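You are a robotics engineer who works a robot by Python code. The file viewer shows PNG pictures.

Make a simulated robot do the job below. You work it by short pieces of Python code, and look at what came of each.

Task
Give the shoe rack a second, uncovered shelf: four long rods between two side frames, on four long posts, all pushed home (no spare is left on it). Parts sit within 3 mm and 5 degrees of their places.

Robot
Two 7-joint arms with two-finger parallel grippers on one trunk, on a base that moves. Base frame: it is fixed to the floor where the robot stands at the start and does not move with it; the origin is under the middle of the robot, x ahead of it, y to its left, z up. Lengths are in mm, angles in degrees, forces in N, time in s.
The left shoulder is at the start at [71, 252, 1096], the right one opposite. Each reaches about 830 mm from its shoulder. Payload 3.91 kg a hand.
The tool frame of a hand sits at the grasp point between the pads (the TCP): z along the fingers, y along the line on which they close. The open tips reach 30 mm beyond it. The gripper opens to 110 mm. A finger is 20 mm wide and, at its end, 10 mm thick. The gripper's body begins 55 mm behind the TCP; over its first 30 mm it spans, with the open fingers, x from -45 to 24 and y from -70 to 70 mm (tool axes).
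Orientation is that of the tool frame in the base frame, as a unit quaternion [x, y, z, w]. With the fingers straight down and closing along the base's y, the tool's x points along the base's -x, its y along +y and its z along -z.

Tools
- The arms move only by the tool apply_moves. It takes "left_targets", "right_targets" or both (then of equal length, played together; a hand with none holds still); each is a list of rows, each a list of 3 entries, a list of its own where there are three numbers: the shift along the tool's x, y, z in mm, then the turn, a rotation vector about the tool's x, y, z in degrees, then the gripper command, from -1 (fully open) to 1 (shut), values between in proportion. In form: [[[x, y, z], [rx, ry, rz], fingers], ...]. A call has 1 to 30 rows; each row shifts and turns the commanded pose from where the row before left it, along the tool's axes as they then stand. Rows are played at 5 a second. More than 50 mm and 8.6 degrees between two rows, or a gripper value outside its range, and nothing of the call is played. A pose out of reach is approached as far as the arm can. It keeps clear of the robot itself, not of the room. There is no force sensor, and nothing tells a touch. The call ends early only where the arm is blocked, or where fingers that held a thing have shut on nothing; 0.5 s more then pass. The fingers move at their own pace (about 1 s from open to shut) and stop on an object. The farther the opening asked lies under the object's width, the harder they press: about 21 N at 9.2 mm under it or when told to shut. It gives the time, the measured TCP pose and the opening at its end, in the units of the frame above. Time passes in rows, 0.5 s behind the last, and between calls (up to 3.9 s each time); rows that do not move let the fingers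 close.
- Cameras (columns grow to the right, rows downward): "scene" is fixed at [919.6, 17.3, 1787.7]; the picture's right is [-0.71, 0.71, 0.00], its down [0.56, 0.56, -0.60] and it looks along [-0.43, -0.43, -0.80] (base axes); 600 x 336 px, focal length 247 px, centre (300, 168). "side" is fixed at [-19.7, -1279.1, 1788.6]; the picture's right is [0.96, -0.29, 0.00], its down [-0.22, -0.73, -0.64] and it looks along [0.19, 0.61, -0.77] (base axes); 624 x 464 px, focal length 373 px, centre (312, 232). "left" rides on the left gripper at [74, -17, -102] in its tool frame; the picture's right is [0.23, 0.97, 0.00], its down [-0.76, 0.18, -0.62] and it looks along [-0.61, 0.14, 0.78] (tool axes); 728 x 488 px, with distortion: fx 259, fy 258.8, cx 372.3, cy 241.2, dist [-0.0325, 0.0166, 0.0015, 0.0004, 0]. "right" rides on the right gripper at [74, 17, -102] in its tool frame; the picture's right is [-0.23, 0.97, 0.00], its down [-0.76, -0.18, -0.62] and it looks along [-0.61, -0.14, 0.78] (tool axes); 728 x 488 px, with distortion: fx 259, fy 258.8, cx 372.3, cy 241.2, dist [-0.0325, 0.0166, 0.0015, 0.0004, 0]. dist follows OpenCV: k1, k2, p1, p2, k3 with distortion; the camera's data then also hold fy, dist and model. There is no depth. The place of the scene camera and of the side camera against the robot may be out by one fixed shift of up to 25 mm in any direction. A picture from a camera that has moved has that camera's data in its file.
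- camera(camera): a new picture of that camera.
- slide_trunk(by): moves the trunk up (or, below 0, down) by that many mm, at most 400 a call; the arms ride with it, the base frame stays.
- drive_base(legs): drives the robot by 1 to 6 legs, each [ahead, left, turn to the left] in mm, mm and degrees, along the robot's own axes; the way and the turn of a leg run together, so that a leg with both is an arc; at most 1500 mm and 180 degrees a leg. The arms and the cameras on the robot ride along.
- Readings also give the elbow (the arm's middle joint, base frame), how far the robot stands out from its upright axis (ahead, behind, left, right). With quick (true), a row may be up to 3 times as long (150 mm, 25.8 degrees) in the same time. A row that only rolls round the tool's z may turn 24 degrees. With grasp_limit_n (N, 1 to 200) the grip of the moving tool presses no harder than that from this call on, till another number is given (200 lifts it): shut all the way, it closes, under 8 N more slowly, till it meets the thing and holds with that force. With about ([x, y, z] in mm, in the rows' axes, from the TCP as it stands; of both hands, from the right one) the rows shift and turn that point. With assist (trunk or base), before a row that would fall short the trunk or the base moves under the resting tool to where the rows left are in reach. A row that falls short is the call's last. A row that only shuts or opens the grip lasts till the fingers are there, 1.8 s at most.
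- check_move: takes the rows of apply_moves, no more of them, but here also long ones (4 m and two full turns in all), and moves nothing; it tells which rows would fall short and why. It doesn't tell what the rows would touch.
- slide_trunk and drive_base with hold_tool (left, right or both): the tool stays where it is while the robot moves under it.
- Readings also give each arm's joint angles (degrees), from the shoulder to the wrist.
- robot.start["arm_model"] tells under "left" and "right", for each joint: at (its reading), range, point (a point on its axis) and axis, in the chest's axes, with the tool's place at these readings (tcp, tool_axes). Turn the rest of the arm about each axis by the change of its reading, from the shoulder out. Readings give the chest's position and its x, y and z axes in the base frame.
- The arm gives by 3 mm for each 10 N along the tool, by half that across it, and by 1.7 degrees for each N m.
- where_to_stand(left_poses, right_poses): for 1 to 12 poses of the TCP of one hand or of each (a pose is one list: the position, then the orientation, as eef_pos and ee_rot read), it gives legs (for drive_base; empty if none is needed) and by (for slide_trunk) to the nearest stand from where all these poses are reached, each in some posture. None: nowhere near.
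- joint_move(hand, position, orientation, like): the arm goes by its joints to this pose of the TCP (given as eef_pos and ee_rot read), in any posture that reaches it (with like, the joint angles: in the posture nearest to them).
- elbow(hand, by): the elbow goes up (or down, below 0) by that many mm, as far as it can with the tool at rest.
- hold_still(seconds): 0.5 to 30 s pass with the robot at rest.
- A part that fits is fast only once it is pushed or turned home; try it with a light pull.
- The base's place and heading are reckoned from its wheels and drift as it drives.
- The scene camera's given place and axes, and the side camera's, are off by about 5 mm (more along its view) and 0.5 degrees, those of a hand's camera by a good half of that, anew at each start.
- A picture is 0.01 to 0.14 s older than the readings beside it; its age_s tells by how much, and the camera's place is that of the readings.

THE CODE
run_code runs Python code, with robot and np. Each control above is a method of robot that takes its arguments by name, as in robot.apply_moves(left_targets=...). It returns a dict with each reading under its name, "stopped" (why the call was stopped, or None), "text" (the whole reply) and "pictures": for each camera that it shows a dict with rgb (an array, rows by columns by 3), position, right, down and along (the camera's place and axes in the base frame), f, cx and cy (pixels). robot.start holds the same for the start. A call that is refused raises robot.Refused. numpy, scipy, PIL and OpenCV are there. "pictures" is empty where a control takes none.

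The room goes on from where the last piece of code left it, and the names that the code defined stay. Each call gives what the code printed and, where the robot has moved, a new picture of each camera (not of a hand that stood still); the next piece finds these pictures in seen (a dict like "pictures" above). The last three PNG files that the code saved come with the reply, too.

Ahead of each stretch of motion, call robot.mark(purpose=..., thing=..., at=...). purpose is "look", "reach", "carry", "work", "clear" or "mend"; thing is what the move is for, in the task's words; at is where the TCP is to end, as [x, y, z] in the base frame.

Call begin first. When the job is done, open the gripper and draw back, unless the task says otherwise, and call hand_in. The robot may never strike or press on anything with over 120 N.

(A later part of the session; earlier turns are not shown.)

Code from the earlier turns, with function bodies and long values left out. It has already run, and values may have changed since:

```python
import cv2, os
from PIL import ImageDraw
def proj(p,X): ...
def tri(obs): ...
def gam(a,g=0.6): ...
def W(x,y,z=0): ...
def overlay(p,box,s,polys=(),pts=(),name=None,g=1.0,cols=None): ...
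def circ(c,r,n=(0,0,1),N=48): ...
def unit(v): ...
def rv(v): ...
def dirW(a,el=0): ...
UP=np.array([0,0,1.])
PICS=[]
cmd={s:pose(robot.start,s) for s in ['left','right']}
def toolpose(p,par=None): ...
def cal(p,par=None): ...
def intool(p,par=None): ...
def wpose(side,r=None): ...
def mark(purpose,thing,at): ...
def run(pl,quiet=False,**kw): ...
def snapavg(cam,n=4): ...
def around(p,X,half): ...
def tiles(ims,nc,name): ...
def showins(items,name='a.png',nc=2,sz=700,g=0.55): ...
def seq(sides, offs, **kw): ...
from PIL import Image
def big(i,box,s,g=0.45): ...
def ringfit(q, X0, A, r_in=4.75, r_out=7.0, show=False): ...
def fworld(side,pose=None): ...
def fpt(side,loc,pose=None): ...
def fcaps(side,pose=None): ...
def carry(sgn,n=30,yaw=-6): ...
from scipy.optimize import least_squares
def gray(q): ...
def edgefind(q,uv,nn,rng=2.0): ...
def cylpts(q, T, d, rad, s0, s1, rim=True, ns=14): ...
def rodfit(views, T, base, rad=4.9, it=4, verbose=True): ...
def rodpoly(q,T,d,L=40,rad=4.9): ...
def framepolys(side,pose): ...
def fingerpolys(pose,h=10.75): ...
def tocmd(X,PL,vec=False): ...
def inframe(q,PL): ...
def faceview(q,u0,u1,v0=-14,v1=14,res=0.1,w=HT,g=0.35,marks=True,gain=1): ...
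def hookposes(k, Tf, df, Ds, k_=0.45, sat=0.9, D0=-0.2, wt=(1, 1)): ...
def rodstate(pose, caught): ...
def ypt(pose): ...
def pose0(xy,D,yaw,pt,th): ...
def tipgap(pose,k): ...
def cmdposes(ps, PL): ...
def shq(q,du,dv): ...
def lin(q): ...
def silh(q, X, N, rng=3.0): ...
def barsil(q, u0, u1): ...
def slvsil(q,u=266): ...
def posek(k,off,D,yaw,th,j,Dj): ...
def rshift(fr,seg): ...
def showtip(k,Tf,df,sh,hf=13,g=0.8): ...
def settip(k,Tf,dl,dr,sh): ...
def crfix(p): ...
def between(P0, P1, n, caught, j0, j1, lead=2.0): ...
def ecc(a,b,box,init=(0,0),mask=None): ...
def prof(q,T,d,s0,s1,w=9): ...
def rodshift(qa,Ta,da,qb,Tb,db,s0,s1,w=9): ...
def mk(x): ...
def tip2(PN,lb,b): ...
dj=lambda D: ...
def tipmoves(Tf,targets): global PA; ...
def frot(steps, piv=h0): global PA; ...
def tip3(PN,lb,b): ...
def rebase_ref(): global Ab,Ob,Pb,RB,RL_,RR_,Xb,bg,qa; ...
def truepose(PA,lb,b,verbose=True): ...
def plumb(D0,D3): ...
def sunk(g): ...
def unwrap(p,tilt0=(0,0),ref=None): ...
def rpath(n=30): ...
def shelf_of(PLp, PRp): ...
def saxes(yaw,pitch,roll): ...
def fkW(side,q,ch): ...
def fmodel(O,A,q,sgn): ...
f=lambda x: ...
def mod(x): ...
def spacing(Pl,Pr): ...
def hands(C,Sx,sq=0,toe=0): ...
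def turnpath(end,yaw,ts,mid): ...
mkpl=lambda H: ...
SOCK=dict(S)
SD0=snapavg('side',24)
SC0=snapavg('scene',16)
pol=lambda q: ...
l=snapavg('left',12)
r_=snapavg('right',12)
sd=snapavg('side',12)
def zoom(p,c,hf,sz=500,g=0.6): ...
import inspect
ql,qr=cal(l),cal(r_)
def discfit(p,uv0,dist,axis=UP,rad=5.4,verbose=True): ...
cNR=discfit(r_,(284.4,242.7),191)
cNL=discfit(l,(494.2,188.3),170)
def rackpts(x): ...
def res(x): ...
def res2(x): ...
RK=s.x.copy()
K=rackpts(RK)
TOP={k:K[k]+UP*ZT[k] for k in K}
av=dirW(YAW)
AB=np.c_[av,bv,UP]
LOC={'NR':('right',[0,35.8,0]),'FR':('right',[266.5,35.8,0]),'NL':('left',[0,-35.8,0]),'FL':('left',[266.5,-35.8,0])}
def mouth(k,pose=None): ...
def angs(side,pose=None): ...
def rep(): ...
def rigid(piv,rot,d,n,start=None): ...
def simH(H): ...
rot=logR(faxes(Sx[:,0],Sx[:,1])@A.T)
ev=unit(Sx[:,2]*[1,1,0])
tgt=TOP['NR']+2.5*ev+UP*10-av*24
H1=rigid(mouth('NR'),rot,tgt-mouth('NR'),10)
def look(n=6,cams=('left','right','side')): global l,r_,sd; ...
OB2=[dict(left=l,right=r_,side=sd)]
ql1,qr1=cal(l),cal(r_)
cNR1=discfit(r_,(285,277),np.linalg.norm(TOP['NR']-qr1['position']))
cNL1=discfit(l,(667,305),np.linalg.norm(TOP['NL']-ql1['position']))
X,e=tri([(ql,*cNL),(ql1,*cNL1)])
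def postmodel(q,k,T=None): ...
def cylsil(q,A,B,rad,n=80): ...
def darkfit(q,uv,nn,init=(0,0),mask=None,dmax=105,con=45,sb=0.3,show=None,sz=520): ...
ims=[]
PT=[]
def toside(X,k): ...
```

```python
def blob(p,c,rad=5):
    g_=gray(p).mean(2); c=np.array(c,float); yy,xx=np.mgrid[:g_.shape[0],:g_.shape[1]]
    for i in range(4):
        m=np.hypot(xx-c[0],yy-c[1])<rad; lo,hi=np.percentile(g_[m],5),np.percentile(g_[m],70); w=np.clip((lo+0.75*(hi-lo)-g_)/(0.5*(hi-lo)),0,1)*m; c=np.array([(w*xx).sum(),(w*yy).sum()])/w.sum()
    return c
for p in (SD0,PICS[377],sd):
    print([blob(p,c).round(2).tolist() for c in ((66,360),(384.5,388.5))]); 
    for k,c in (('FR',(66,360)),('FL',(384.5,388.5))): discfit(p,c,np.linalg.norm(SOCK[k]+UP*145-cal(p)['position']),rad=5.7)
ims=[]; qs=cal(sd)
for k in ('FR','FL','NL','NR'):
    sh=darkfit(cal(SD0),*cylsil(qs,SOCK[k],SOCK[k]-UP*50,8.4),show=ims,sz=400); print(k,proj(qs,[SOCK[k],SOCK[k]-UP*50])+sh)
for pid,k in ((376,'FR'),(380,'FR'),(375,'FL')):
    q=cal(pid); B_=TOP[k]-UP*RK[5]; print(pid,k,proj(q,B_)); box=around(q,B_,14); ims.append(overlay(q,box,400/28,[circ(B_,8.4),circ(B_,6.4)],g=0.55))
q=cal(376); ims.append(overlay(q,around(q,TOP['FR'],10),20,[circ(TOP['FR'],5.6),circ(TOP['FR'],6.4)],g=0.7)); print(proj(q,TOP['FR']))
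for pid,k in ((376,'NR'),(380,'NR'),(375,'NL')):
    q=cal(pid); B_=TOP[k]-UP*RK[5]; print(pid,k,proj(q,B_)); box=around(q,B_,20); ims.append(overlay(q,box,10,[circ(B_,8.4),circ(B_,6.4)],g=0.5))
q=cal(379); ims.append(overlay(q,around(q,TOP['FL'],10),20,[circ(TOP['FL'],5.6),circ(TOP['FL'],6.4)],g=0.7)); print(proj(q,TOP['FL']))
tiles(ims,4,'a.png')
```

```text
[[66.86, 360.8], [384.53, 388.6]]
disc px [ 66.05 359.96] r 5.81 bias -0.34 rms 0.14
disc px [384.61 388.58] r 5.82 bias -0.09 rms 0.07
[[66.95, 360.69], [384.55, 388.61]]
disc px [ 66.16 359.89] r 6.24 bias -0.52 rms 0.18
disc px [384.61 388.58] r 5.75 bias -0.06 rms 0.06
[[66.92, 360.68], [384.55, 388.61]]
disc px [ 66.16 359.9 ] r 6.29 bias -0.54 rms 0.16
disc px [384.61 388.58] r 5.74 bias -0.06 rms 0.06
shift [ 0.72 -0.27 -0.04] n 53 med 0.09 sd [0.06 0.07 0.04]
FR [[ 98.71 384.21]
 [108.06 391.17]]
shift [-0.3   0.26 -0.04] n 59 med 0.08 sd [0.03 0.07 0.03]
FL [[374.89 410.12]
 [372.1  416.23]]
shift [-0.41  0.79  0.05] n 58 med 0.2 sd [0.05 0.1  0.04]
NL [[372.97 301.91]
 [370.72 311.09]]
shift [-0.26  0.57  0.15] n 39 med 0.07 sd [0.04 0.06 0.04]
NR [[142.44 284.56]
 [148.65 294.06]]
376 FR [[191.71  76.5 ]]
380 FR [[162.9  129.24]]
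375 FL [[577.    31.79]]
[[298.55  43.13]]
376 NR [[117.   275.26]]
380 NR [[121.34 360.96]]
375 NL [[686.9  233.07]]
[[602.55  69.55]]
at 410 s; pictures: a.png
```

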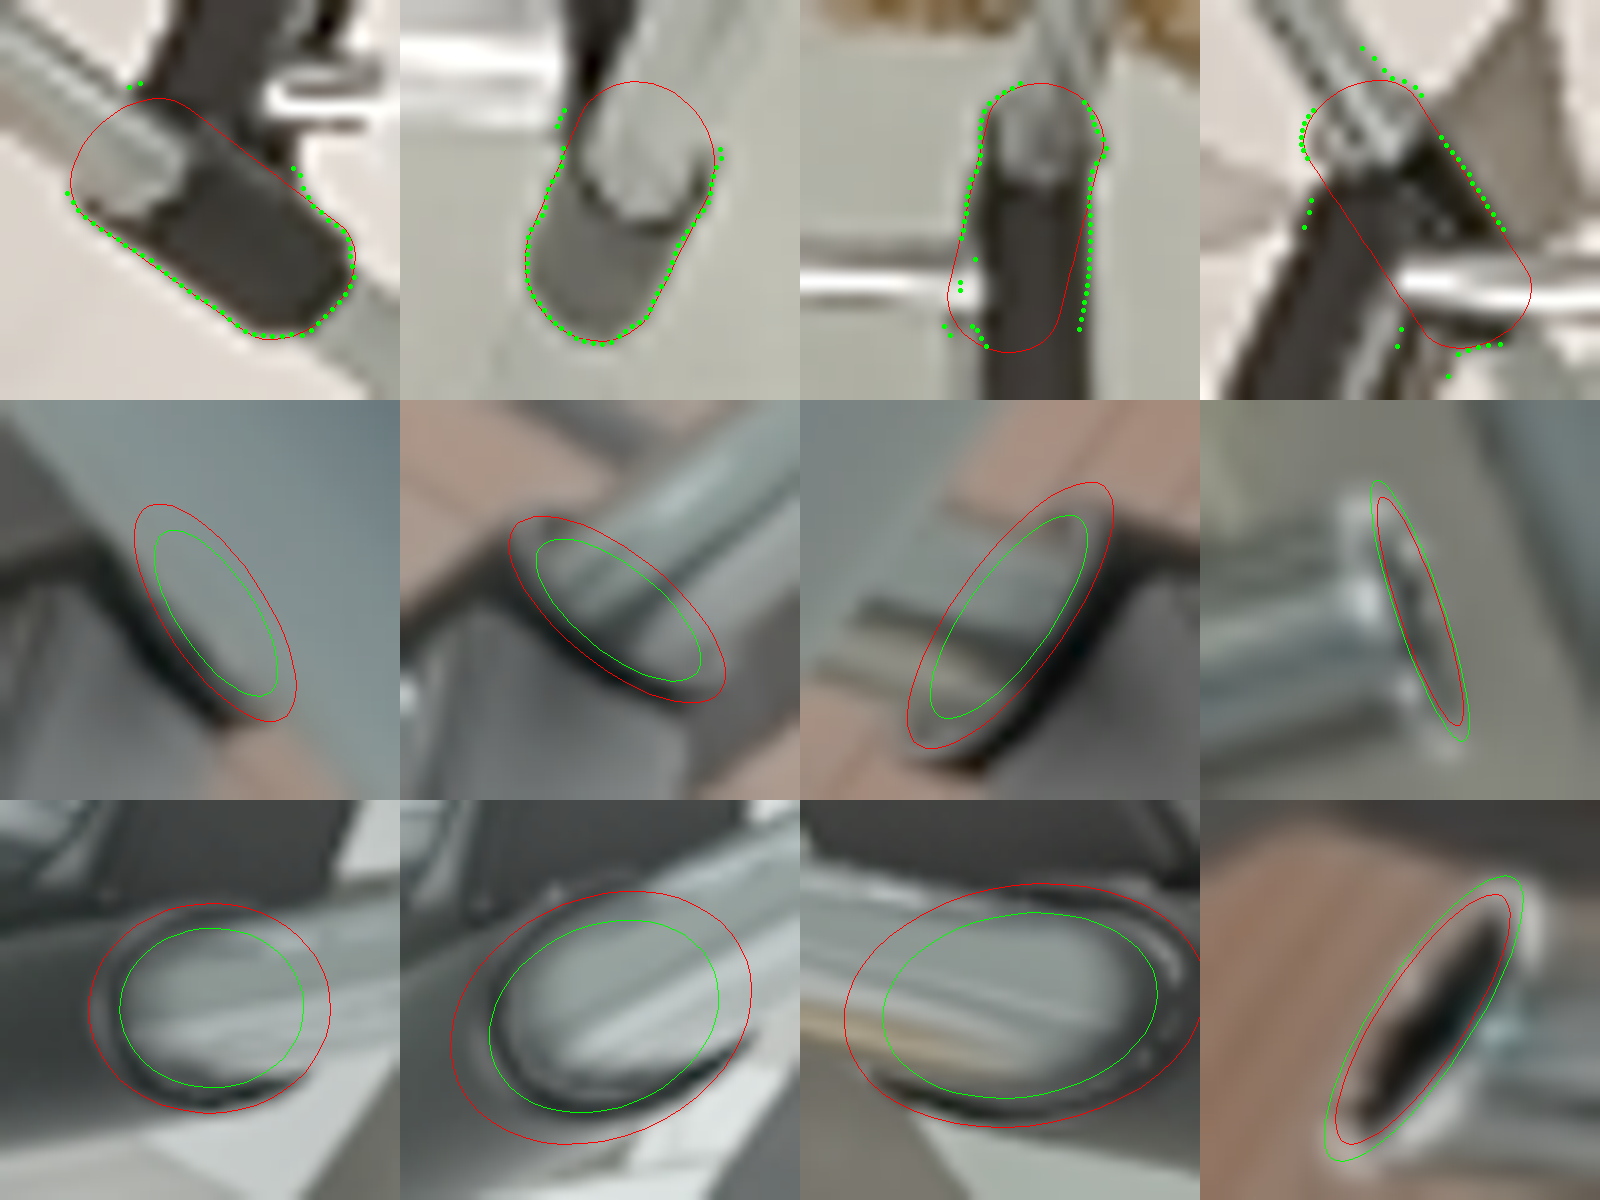

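```python
ims=[]; INH=[]
for ref,o_ in enumerate(OB2):
    for sd_ in ('right','left'):
        q=intool(o_[sd_]); sg=1 if sd_=='right' else -1; I_=(np.zeros(3),np.eye(3)); A_,B_=fpt(sd_,[266.5,-sg*14.2,0],I_),fpt(sd_,[266.5,sg*35.8,0],I_)
        c0=proj(q,A_)[0]; sh=darkfit(q,*cylsil(q,A_,B_,8.4,200),mask=lambda ob:np.hypot(*(ob-c0).T)<(14 if sd_=='right' else 13),show=ims,sz=700); INH.append((ref,sd_,c0+sh))
tiles(ims,2,'a.png')
PTS=[(0,'right','top','NR',cNR,.25),(0,'right','bot','NR',(65.86,285.2),.25),(0,'right','sock','NR',(116.9,275.2),.4),(0,'right','top','FR',(298.0,43.7),.35),(0,'right','sock','FR',(191.4,77.3),.8),
(1,'right','top','NR',cNR1,.25),(1,'right','bot','NR',(78.9,381.8),.25),(1,'right','sock','NR',(123.2,359.0),.4),(1,'right','sock','FR',(162.8,129.15),.4),
(0,'left','top','NL',cNL,.25),(0,'left','sock','NL',(686.4,232.7),(1.2,.5)),(0,'left','sock','FL',(577.2,32.6),.5),(1,'left','top','NL',(666.1,304.8),(.8,.4)),(1,'left','top','FL',(602.85,69.65),.3),
(0,'side','top','FR',(66.13,359.92),.12),(0,'side','top','FL',(384.61,388.58),.1),(0,'side','top','NR',(121.8,252.4),.3),(0,'side','top','NL',(380.5,270.6),.35),(0,'side','bot','FR',(108.06,391.17),.12),(0,'side','bot','FL',(372.1,416.23),.12),(0,'side','sock','NL',(372.97,301.9),.3),(0,'side','sock','NR',(142.44,284.56),.3)]
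PTS+=[(ref,'side','mid',k,uv,.12) for _,(_,k,ref),uv,_ in PT]+[(ref,sd_,'cap','FR' if sd_=='right' else 'FL',uv,.2) for ref,sd_,uv in INH]
def bundle(PTS,verbose=True):
    pri={'rack':([182.6,-716.7,-5.3,625,1064.5,145.5,0,0],[20,20,2,3,5,0.7,1.5,0.3]),'U':([266.5],[0.5]),'tilt':([0,0],[.15,.15]),'side':([0]*6,[20,20,5,.3,.3,2])}
    for k in K: pri['p'+k]=([0,0,0],[.35,.35,.1])
    for s_ in cmd:
        pri['arm'+s_]=([0]*6,[1.2]*3+[.15]*3); pri['fh'+s_]=([0]*6,[.6,.3,.6,.3,.15,.15]); pri['he'+s_]=([0]*3,[.08]*3); pri['lean'+s_]=([0],[.15])
        for i in range(len(OB2)): pri[(s_,i)]=([0]*6,[.5]*3+[.12]*3)
    x0=np.concatenate([v[0] for v in pri.values()]).astype(float); sg_=np.concatenate([v[1] for v in pri.values()]); ix={}; n=0
    for k,v in pri.items(): ix[k]=slice(n,n+len(v[0])); n+=len(v[0])
    TP={(s_,i):toolpose(o_[s_]) for i,o_ in enumerate(OB2) for s_ in cmd}; QT={s_:intool(OB2[0][s_]) for s_ in cmd}; QS=cal(OB2[0]['side']); cen=W(170,-850,1000)
    def mv(q,t,R): q=dict(q); M=R@np.c_[q['right'],q['down'],q['along']]; q['position']=t+R@q['position']; q['right'],q['down'],q['along']=M.T; return q
    def hp(x,s_,i): p,R=TP[s_,i]; d=x[ix['arm'+s_]]+x[ix[(s_,i)]]; return p+d[:3],rv(d[3:])@R
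    def cam(x,c,i):
        if c=='side': d=x[ix['side']]; R=rv(d[3:]); return mv(QS,cen-R@cen+d[:3],R)
        R=rv(x[ix['he'+c]]); return mv(mv(QT[c],np.zeros(3),R),*hp(x,c,i))
    def pt(x,kind,k,i):
        s_=LOC[k][0]; U=x[ix['U']][0]*(k[0]=='F')
        if kind in('top','sock','bot'):
            y=x[ix['rack']]; a=dirW(-90+y[2]); b=np.cross(UP,a); sg=1 if k[1]=='L' else -1; dz={'top':0,'sock':-y[5],'bot':-y[5]-50}[kind]
            X=W(y[0],y[1],y[4]+dz+y[7]*(sg>0))+b*(sg*y[3]/2+y[6]*(k[0]=='F')+(dz+160)*np.radians(x[ix['lean'+s_]][0]))+a*U+(x[ix['p'+k]] if kind=='top' else 0); return cen+rv([*x[ix['tilt']],0])@(X-cen)
        sg=1 if s_=='right' else -1; d=x[ix['fh'+s_]]; loc=d[:3]+rv(d[3:])@np.array([U,sg*{'mouth':35.8,'mid':10.8,'cap':-14.2}[kind],0]); return fpt(s_,loc,hp(x,s_,i))
    def rs(z): x=x0+z*sg_; return np.concatenate([(proj(cam(x,c,i),pt(x,kind,k,i))[0]-uv)/sg for i,c,kind,k,uv,sg in PTS]+[z])
    s_=least_squares(rs,np.zeros(n),method='lm'); x=x0+s_.x*sg_; C=np.linalg.inv(s_.jac.T@s_.jac); out={}
    if verbose: print('cost',round(2*s_.cost,1),'obs',2*len(PTS),'worst',np.round(np.sort(abs(s_.fun))[-4:],1)); print({k:x[ix[k]] for k in ('rack','U','fhleft','fhright','armleft','armright')})
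    for k in ('NR','FR','NL','FL'):
        f=lambda z:AB.T@(pt(x0+z*sg_,'mouth',k,len(OB2)-1)-pt(x0+z*sg_,'top',k,0)); J=np.array([(f(s_.x+1e-3*e_)-f(s_.x))/1e-3 for e_ in np.eye(n)]).T; out[k]=f(s_.x); print(' ',k,'mouth - top',f(s_.x),'+-',np.sqrt(np.diag(J@C@J.T)))
    return out,x,cam,pt
OFF,xb,camb,ptb=bundle(PTS); rep()
```

```text
shift [ 0.55  2.13 -0.22] n 49 med 0.09 sd [0.06 0.06 0.06]
shift [ 0.22 -0.05  0.01] n 44 med 0.08 sd [0.08 0.07 0.07]
shift [ 0.54  2.04 -0.18] n 47 med 0.03 sd [0.05 0.06 0.05]
shift [ 0.46 -0.15  0.25] n 45 med 0.07 sd [0.05 0.05 0.05]
cost 31.5 obs 60 worst [1.2 1.2 1.3 1.3]
{'rack': array([ 181.68, -716.81,   -5.29,  625.66, 1064.63,  146.38,    0.12,    0.06]), 'U': array([266.]), 'fhleft': array([ 0.28, -0.05,  0.09, -0.02, -0.03, -0.05]), 'fhright': array([ 0.42,  0.01, -0.6 ,  0.1 ,  0.17, -0.01]), 'armleft': array([-0.82, -0.06, -0.32,  0.01, -0.04,  0.02]), 'armright': array([0.83, 0.02, 0.02, 0.04, 0.02, 0.03])}
  NR mouth - top [-26.33  -1.81  11.03] +- [0.4  0.68 0.49]
  FR mouth - top [-31.66  -2.14  65.8 ] +- [0.31 0.42 0.44]
  NL mouth - top [-53.27 -15.82 133.46] +- [0.51 0.78 0.75]
  FL mouth - top [-58.62 -16.21 186.34] +- [0.49 0.46 0.53]
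  NR mouth - post top (ahead, left, up) [-26.    -1.88  10.82]
  FR mouth - post top (ahead, left, up) [-31.85  -0.76  66.37]
  NL mouth - post top (ahead, left, up) [-54.24 -16.76 133.48]
  FL mouth - post top (ahead, left, up) [-59.6  -16.04 186.66]
  yaw,pitch,roll right [ 0.06 12.03 12.18] left [-0.02 11.51 11.15] spacing [625.6, 624.7] cmd [621.2, 620.8]
at 410 s; pictures: a.png
```

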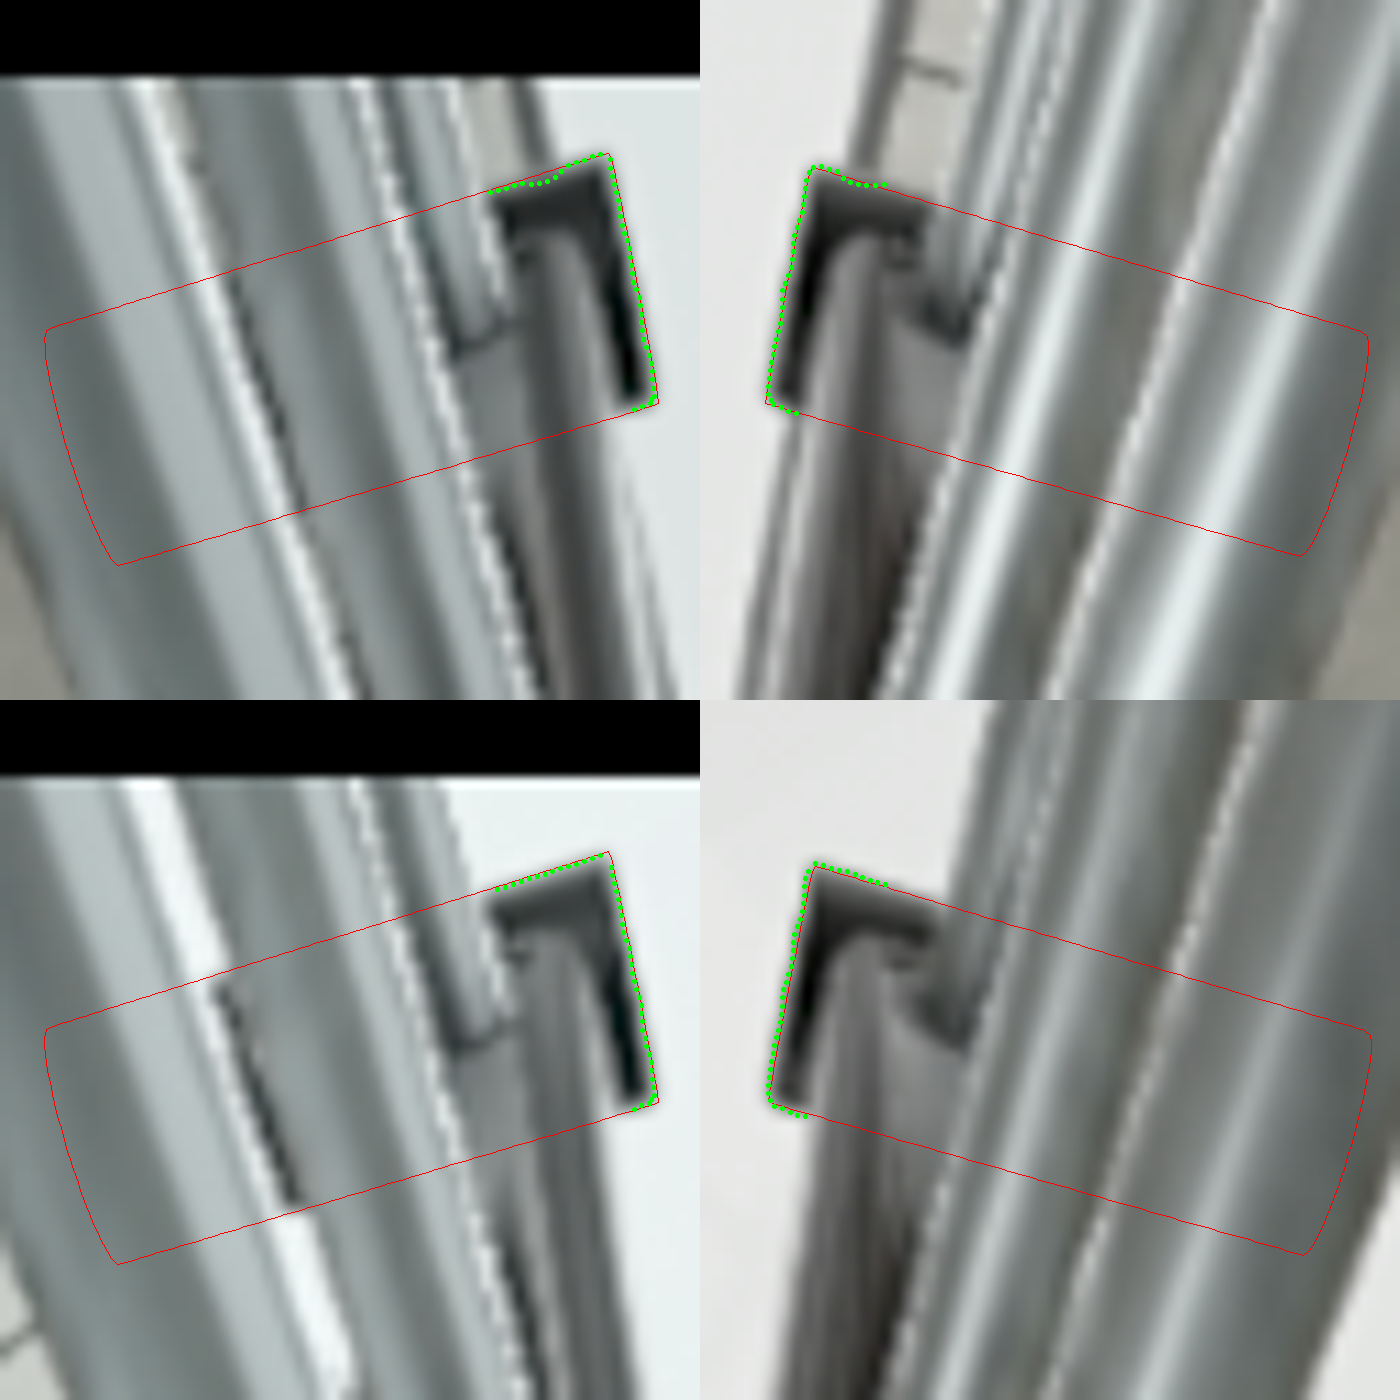

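```python
def both(offs,**kw): return seq(['left','right'],[AB@np.array(o,float) for o in offs],**kw)
def addobs(low=(('right','NR'),),tops=(),mids=('FR','FL'),show=None):
    i=len(OB2)-1; o_=OB2[i]
    for k in mids:
        s_,loc=LOC[k]; sg=np.sign(loc[1]); P0,P1=toolpose(OB2[i-1][s_]),toolpose(o_[s_]); f=lambda X:P1[0]+P1[1]@P0[1].T@(X-P0[0]); A_,B_=f(ptb(xb,'mouth',k,i-1)),f(ptb(xb,'cap',k,i-1))
        q=dict(camb(xb,'side',0)); q.update(id=o_['side']['id'],rgb=o_['side']['rgb']); sh=darkfit(q,*cylsil(q,A_,B_,8.4),show=show,sz=400); PTS.append((i,'side','mid',k,proj(q,(A_+B_)/2)[0]+sh,.12))
    for s_,k in low:
        q=cal(o_[s_]); A_,B_=ptb(xb,'sock',k,0),ptb(xb,'bot',k,0); d=cal(OB2[i-1][s_])['position']-camb(xb,s_,i-1)['position']; sh=darkfit(q,*cylsil(q,A_+d,B_+d,8.4,120),show=show,sz=400); PTS.append((i,s_,'bot',k,proj(q,B_+d)[0]+sh,.25))
    for s_,k in tops:
        q=cal(o_[s_]); T=ptb(xb,'top',k,0)+cal(OB2[i-1][s_])['position']-camb(xb,s_,i-1)['position']; PTS.append((i,s_,'top',k,discfit(o_[s_],proj(q,T)[0],np.linalg.norm(T-q['position']),rad=5.7),.5))
d=np.array([-1.8,-1.8,1.5])-OFF['NR']; print(d)
offs=[d*[f,f,g] for f,g in [(.15,.05),(.45,.2),(.75,.38),(.95,.58),(1,.8),(1,1)]]
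mark('carry','second shelf',cmd['right'][0]+AB@d); both(offs); rep(); o=look(8)
ims=[]; addobs(tops=(('left','NL'),),show=ims); tiles(ims,3,'a.png'); OFF,xb,camb,ptb=bundle(PTS)
```

```text
[24.53  0.01 -9.53]
t 411.4 stopped: None | base [134.11 -77.73] -93.1 chest [ 132.47 -149.09 1032.8 ] trunk [-281.0, 233.0]
  left room [ 459.19 -741.61 1228.52] off cmd [ 3.36 -0.38 -1.29] [-0.05, -0.13, 0.0] gap 21.5 q [ 95  14  -4 109 -14 -68  97] elbow [ 445. -479.  887.]
  right room [-126.49 -710.4  1109.33] off cmd [-2.46 -0.3   0.42] [-0.0, -0.17, 0.23] gap 21.4 q [ 84   0 -20 110 137  79 -48] elbow [-123. -423.  828.]
  NR mouth - post top (ahead, left, up) [-0.78 -1.82  1.37]
  FR mouth - post top (ahead, left, up) [-6.59 -0.08 56.72]
  NL mouth - post top (ahead, left, up) [-29.23 -15.63 124.34]
  FL mouth - post top (ahead, left, up) [-34.64 -14.9  177.76]
  yaw,pitch,roll right [ 0.2  11.99 12.17] left [-0.02 11.56 11.15] spacing [626.7, 625.3] cmd [621.2, 620.8]
pic left 382
pic right 383
pic side 384
shift [-0.63 -0.37  0.11] n 63 med 0.1 sd [0.05 0.05 0.04]
shift [-0.37  0.24 -0.02] n 67 med 0.12 sd [0.03 0.07 0.03]
shift [-2.79  0.75  0.22] n 55 med 0.07 sd [0.07 0.05 0.04]
disc px [660.29 344.39] r 5.7 bias -0.02 rms 0.54
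cost 33.4 obs 68 worst [1.2 1.2 1.3 1.3]
{'rack': array([ 181.76, -716.75,   -5.26,  625.59, 1064.6 ,  146.35,    0.11,    0.06]), 'U': array([265.98]), 'fhleft': array([ 0.24, -0.04,  0.1 , -0.02, -0.03, -0.05]), 'fhright': array([ 0.42,  0.01, -0.59,  0.1 ,  0.17, -0.01]), 'armleft': array([-0.77, -0.09, -0.34, -0.01, -0.04,  0.02]), 'armright': array([0.78, 0.05, 0.05, 0.03, 0.02, 0.04])}
  NR mouth - top [-1.4  -1.92  1.95] +- [0.41 0.75 0.7 ]
  FR mouth - top [-6.79 -1.82 56.97] +- [0.32 0.51 0.56]
  NL mouth - top [-27.69 -14.91 123.96] +- [0.49 0.77 0.73]
  FL mouth - top [-33.09 -15.65 176.95] +- [0.47 0.47 0.63]
at 411 s; pictures: scene, right, left, side, a.png
```

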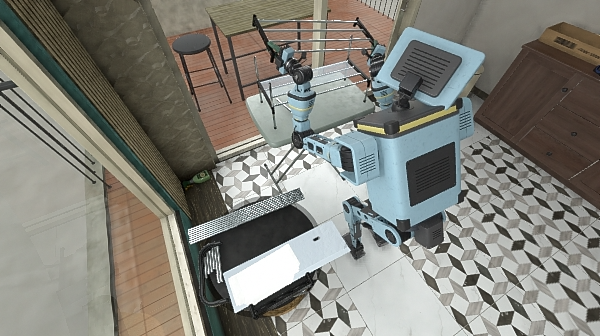

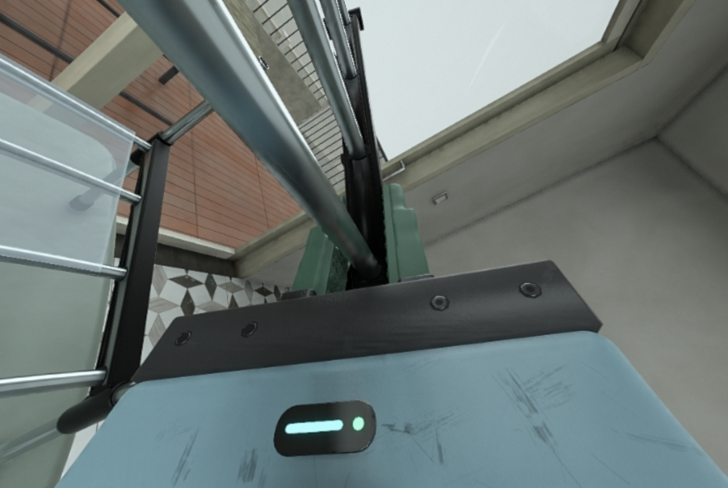

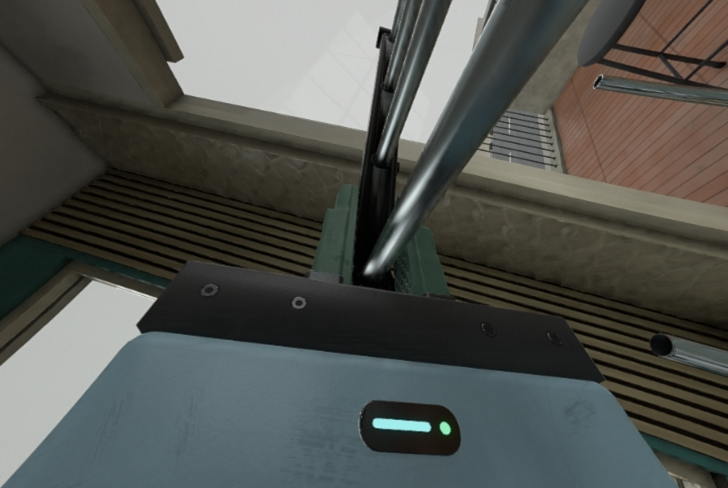

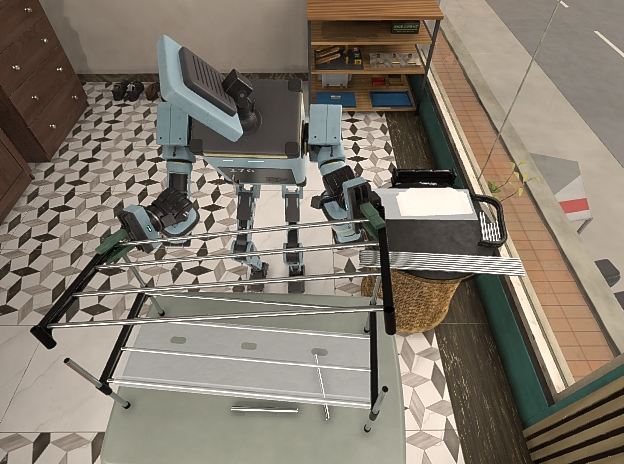

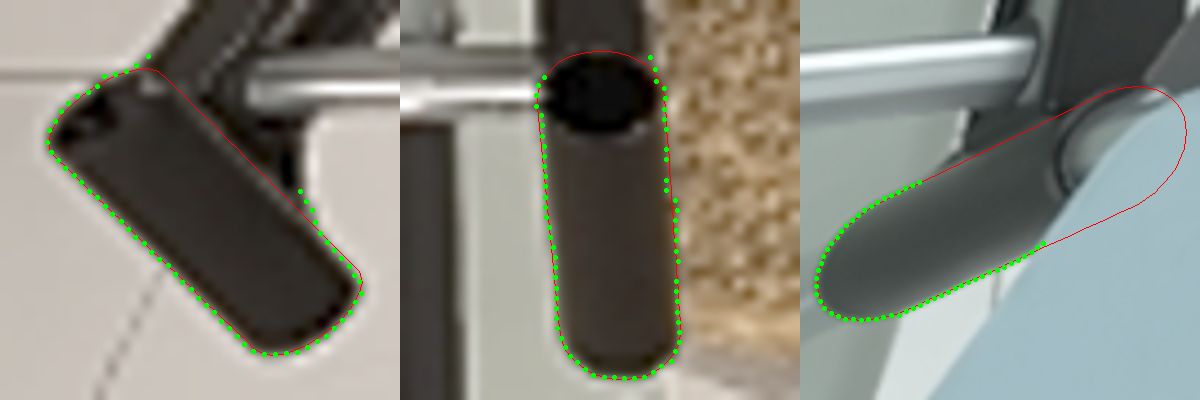

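```python
def sideq(p):
    q=dict(camb(xb,'side',0)); q.update(id=p['id'],rgb=p['rgb']); return q
def showk(k,i=None,hf=16,sz=640,g=0.5):
    i=len(OB2)-1 if i is None else i; q=sideq(OB2[i]['side']); T=ptb(xb,'top',k,0); A_,B_=ptb(xb,'mouth',k,i),ptb(xb,'cap',k,i); box=around(q,T,hf)
    return [overlay(q,box,sz/2/hf,[],g=g),overlay(q,box,sz/2/hf,[rodpoly(q,A_,unit(A_-B_),30,8.4),rodpoly(q,T,UP,60,6.4)],g=g)]
q=dict(camb(xb,'right',2)); q.update(id=r_['id'],rgb=r_['rgb']); B_=ptb(xb,'sock','FR',0); T=ptb(xb,'top','FR',0); print(proj(q,[B_,T]),ecc(PICS[380],r_,(150,118,178,142),init=(4,12)))
tiles(showk('NR')+[overlay(q,around(q,B_,14),640/28,[circ(B_,8.4),circ(B_,6.4)],g=0.55),overlay(q,around(q,T,14),640/28,[circ(T,6.4)],g=0.6)],2,'a.png')
```

```text
[[166.43 138.16]
 [263.91  62.93]] (0.763, array([2.73, 9.07]))
at 411 s; pictures: a.png
```

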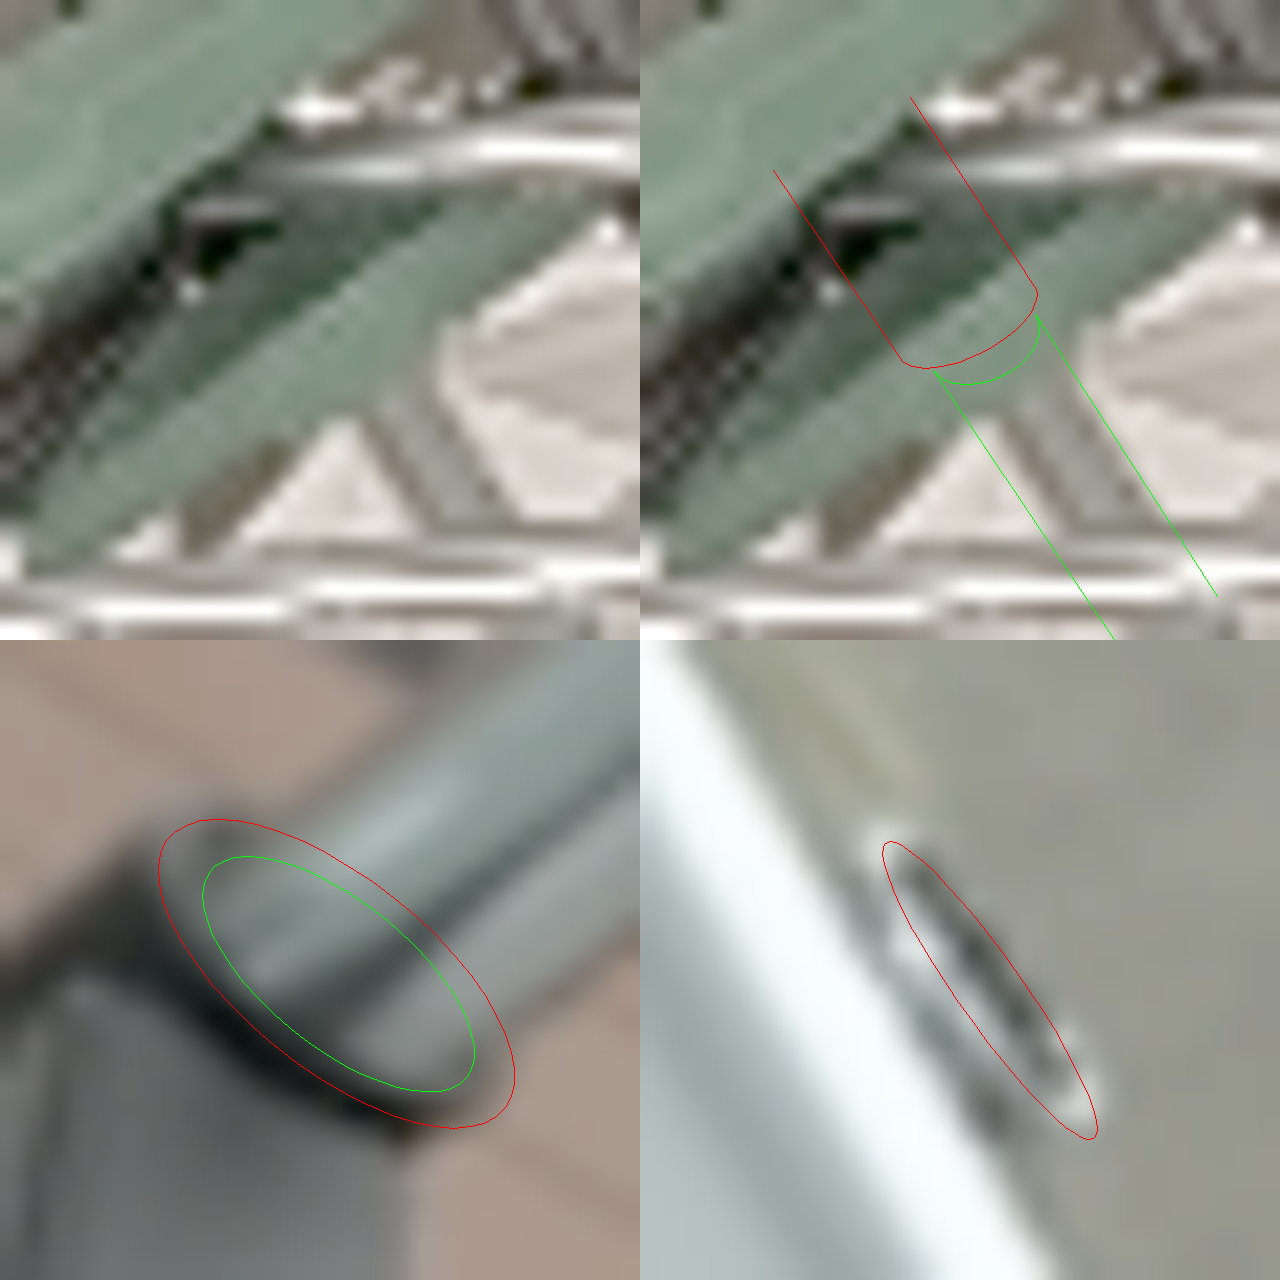

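```python
PTS+=[(2,'right','sock','FR',(165.85,138.25),.35),(2,'right','top','FR',(263.65,62.4),.3)]
src=inspect.getsource(bundle)
src=src.replace("for i,c,kind,k,uv,sg in PTS]+[z])","for i,c,kind,k,uv,sg in PTS]+[(dev(x,s_,i)-dev(x,s_,i-1))/([.4]*3+[.1]*3) for i in FREE for s_ in cmd]+[z])")
src=src.replace("    def cam(x,c,i):","    def dev(x,s_,i): p,R=hp(x,s_,i); c=OB2[i]['cmd'][s_]; return np.r_[p-c[0],logR(R@c[1].T)]\n    def cam(x,c,i):")
BSRC=src; exec(src); FREE=[2]
OFF,xb,camb,ptb=bundle(PTS)
```

```text
cost 44.5 obs 72 worst [1.3 1.4 1.4 2.2]
{'rack': array([ 181.67, -716.71,   -5.26,  625.5 , 1064.64,  146.48,    0.13,    0.07]), 'U': array([265.85]), 'fhleft': array([ 0.19, -0.05,  0.12, -0.02, -0.04, -0.05]), 'fhright': array([ 0.41,  0.01, -0.57,  0.12,  0.16, -0.01]), 'armleft': array([-0.81, -0.09, -0.28,  0.01, -0.04,  0.03]), 'armright': array([0.82, 0.05, 0.  , 0.04, 0.03, 0.02])}
  NR mouth - top [-1.47 -1.9   1.7 ] +- [0.39 0.65 0.45]
  FR mouth - top [-6.9 -2.1 56.8] +- [0.28 0.32 0.32]
  NL mouth - top [-27.78 -14.99 123.93] +- [0.48 0.74 0.69]
  FL mouth - top [-33.2  -15.64 176.82] +- [0.46 0.45 0.59]
at 411 s; pictures: none, as the robot has not moved
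```

```python
offs=[[0,0,-1.1],[0,0,-1.3],[0,0,-1.3],[1.2,1.4,-1.35],[2.4,2.85,-1.45],[2.5,2.95,-1.6],[2.5,2.95,-2.5],[2.4,2.85,-3.5],[2.2,2.65,-4.3]]
mark('work','second shelf onto the near right post',cmd['right'][0]+AB@offs[-1]); both(offs); rep(); o=look(8)
ims=[]; addobs(tops=(('left','NL'),),show=ims)
def track(s_,kind,k,hf=12,init=(0,0),sg=0.3,frm=None):
    i=len(OB2)-1; j,uv=[(p[0],p[4]) for p in PTS if p[1:4]==(s_,kind,k) and p[0]<i and (frm is None or p[0]==frm)][-1]; u,v=int(uv[0]),int(uv[1]); c,d=ecc(OB2[j][s_],OB2[i][s_],(u-hf,v-hf,u+hf,v+hf),init); print('track',s_,kind,k,c,d); PTS.append((i,s_,kind,k,np.array(uv)+d,sg))
track('right','sock','FR')
OFF,xb,camb,ptb=bundle(PTS)
tiles([zoom(OB2[j]['side'],(132,268),22,640) for j in (-2,-1)],2,'a.png')
```

```text
t 413.4 stopped: None | base [134.11 -77.73] -93.1 chest [ 132.73 -147.68 1033.8 ] trunk [-281.0, 233.0]
  left room [ 461.27 -742.74 1224.85] off cmd [ 3.01  0.93 -0.66] [-0.02, -0.16, 0.06] gap 21.5 q [ 94  15  -4 109 -14 -67  98] elbow [ 450. -474.  884.]
  right room [-123.81 -710.69 1107.59] off cmd [-2.22  1.84  2.98] [0.01, -0.07, 0.18] gap 21.4 q [ 84   0 -21 110 136  79 -48] elbow [-122. -422.  828.]
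  NR mouth - post top (ahead, left, up) [-0.74  0.82 -0.36]
  FR mouth - post top (ahead, left, up) [-6.56  2.41 54.99]
  NL mouth - post top (ahead, left, up) [-28.34 -13.47 120.7 ]
  FL mouth - post top (ahead, left, up) [-33.72 -12.49 173.97]
  yaw,pitch,roll right [ 0.16 11.99 12.07] left [ 0.03 11.53 11.18] spacing [625.7, 624.7] cmd [621.2, 620.8]
pic left 385
pic right 386
pic side 387
shift [0.35 0.61 0.03] n 62 med 0.07 sd [0.04 0.04 0.03]
shift [0.62 0.42 0.02] n 69 med 0.1 sd [0.03 0.06 0.03]
shift [-1.01  2.65  0.18] n 51 med 0.08 sd [0.07 0.05 0.04]
disc px [656.53 344.69] r 5.72 bias -0.08 rms 0.55
track right sock FR 0.959 [2.92 1.31]
cost 57.5 obs 82 worst [1.4 1.4 1.6 2.3]
{'rack': array([ 181.55, -716.53,   -5.27,  625.53, 1064.71,  146.61,    0.19,    0.08]), 'U': array([265.78]), 'fhleft': array([ 0.11, -0.05,  0.14, -0.03, -0.04, -0.05]), 'fhright': array([ 0.39,  0.01, -0.55,  0.12,  0.16, -0.01]), 'armleft': array([-0.92, -0.08, -0.29,  0.02, -0.02,  0.04]), 'armright': array([ 0.93,  0.04, -0.  ,  0.04,  0.06, -0.01])}
  NR mouth - top [-0.15  1.05 -0.67] +- [0.4  0.69 0.57]
  FR mouth - top [-5.63  1.05 54.83] +- [0.29 0.4  0.41]
  NL mouth - top [-26.28 -12.93 120.25] +- [0.48 0.77 0.72]
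  FL mouth - top [-31.78 -12.63 173.3 ] +- [0.45 0.45 0.62]
at 413 s; pictures: scene, left, side, a.png
```

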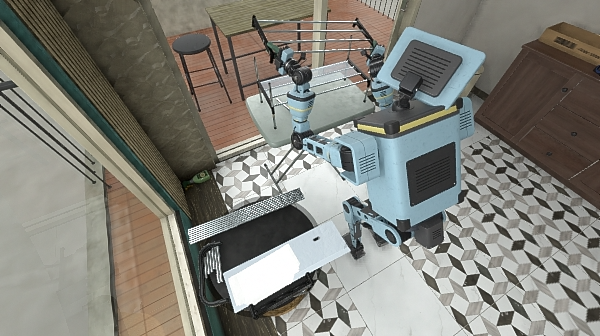

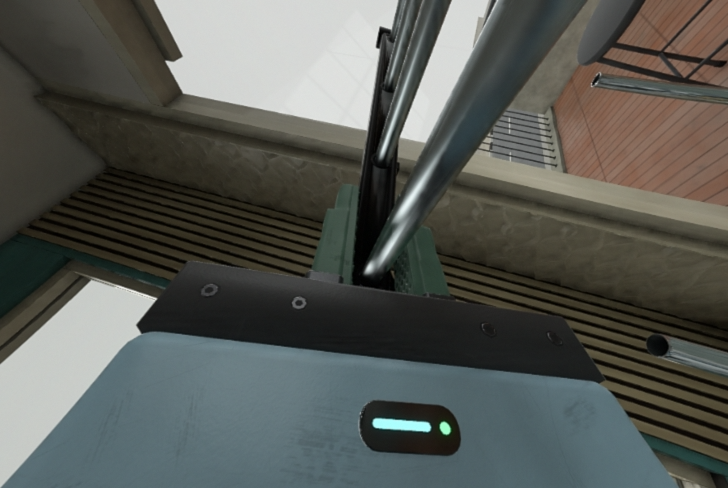

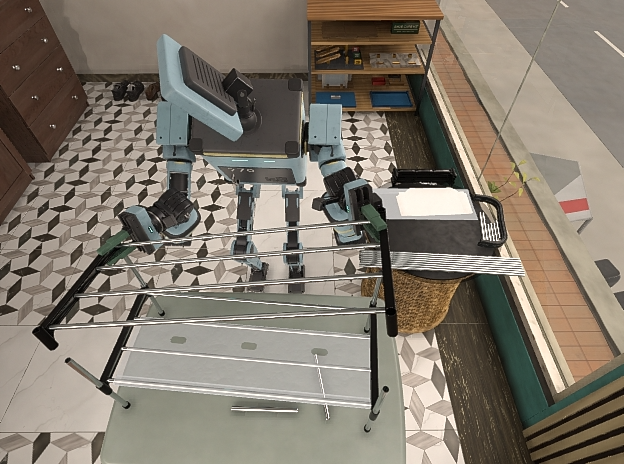

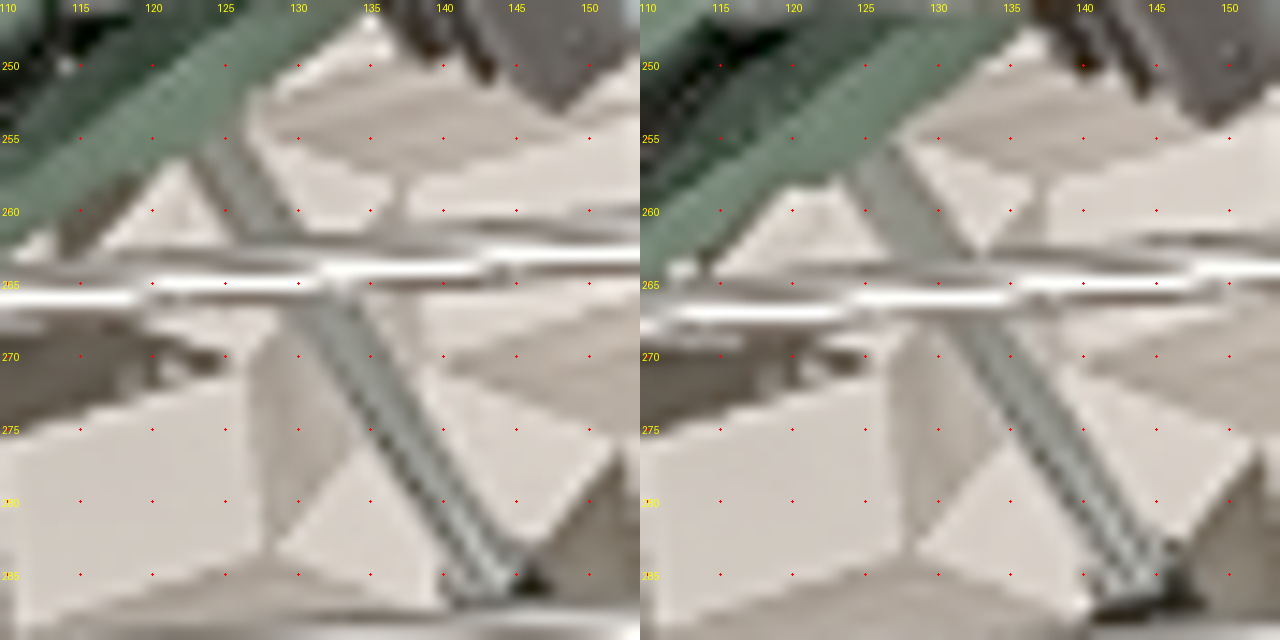

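```python
sc=snapavg('scene',12); qc=cal(sc); c=proj(qc,SOCK['NR']+UP*100)[0]; print(proj(qc,[SOCK['NR']+UP*145,SOCK['NR']]))
for nm,box in [('lower rod near NR',(150,290,190,297)),('FR socket',(92,378,114,398)),('FR top',(58,352,80,370)),('FL top',(378,382,392,396)),('foot NR',(155,305,168,319)),('lower frame mid',(112,330,135,356))]: print(nm,ecc(OB2[-2]['side'],sd,box))
tiles([zoom(p,c,16,520) for p in (SC0,PICS[378],sc)]+[zoom(OB2[j]['right'],(120,392),22,520,0.5) for j in (-2,-1)],3,'a.png')
```

```text
pic scene 388
[[375.02  55.03]
 [369.34  78.17]]
lower rod near NR (0.529, array([ 0.89, -0.24]))
FR socket (0.97, array([ 0.38, -0.16]))
FR top (0.987, array([ 1.2 , -0.21]))
FL top (0.981, array([0.66, 0.11]))
foot NR (0.834, array([-0.08, -0.22]))
lower frame mid (0.981, array([ 0.37, -0.09]))
at 413 s; pictures: a.png
```

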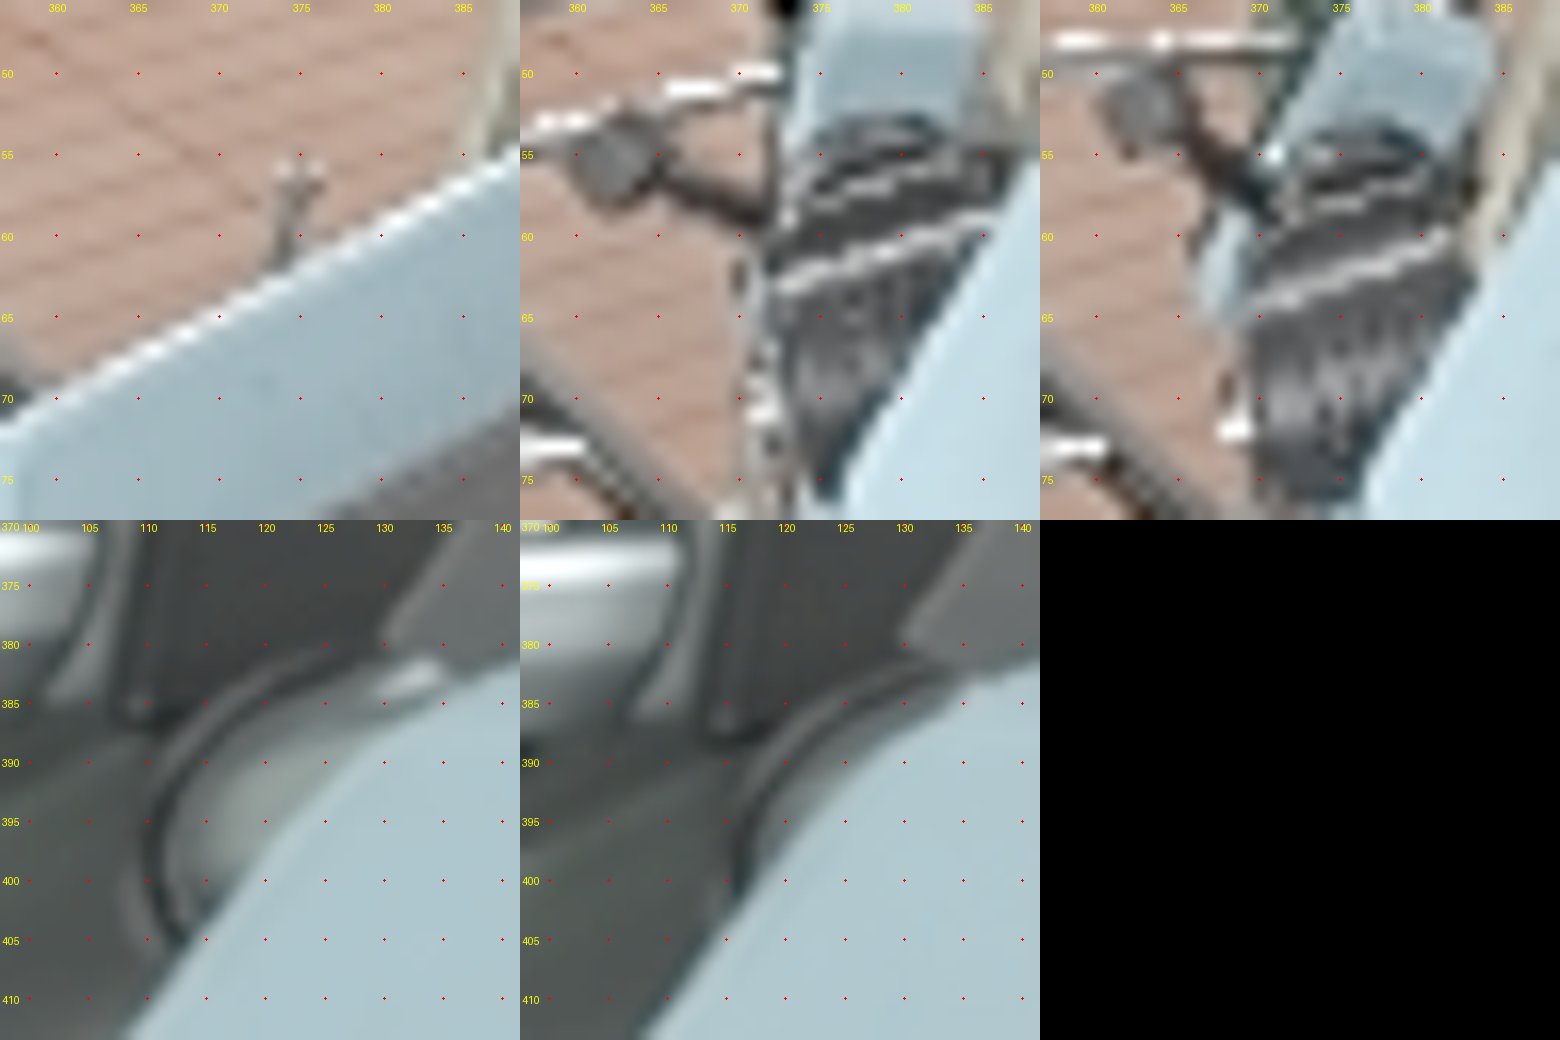

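```python
a_,b_=OB2[-2]['right'],OB2[-1]['right']
for nm,box in [('far sleeve',(354,4,372,36)),('rod0 end',(352,255,386,284)),('bar top edge',(372,120,388,180)),('rod1 end',(340,140,375,170)),('upper finger',(385,180,420,215))]: print(nm,ecc(a_,b_,box))
def flow(a_,b_,name='a.png',k=8):
    A,B=[cv2.cvtColor(gam(p['rgb'],0.7),cv2.COLOR_RGB2GRAY) for p in (a_,b_)]; B=np.clip(B*(A.mean()/B.mean()),0,255).astype(np.uint8)
    p0=cv2.goodFeaturesToTrack(A,400,0.01,9); p1,st,er=cv2.calcOpticalFlowPyrLK(A,B,p0,None,winSize=(15,15),maxLevel=2); ok=(st[:,0]==1)&(er[:,0]<7)
    im=Image.fromarray(gam(a_['rgb'],0.7)).resize((1456,976),Image.BICUBIC); d=ImageDraw.Draw(im)
    for u,v in zip(p0[ok,0],p1[ok,0]): d.line([*(u*2),*(u*2+(v-u)*k)],fill='red'); d.ellipse([*(u*2-2),*(u*2+2)],fill='yellow')
    im.save(name); return p0[ok,0],p1[ok,0]
p0,p1=flow(a_,b_)
A=gray(OB2[-2]['side']).mean(2); B=gray(sd).mean(2); D=np.clip(128+2*(B*A.mean()/B.mean()-A),0,255).astype(np.uint8); Image.fromarray(D).crop((20,220,440,464)).resize((1680,976),Image.BICUBIC).save('b.png')
```

```text
far sleeve (1.0, array([-0.01,  0.03]))
rod0 end (0.994, array([ 0.19, -0.  ]))
bar top edge (0.999, array([0.06, 0.68]))
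rod1 end (0.998, array([0.08, 0.09]))
upper finger (0.988, array([0.13, 0.24]))
at 413 s; pictures: a.png, b.png
```

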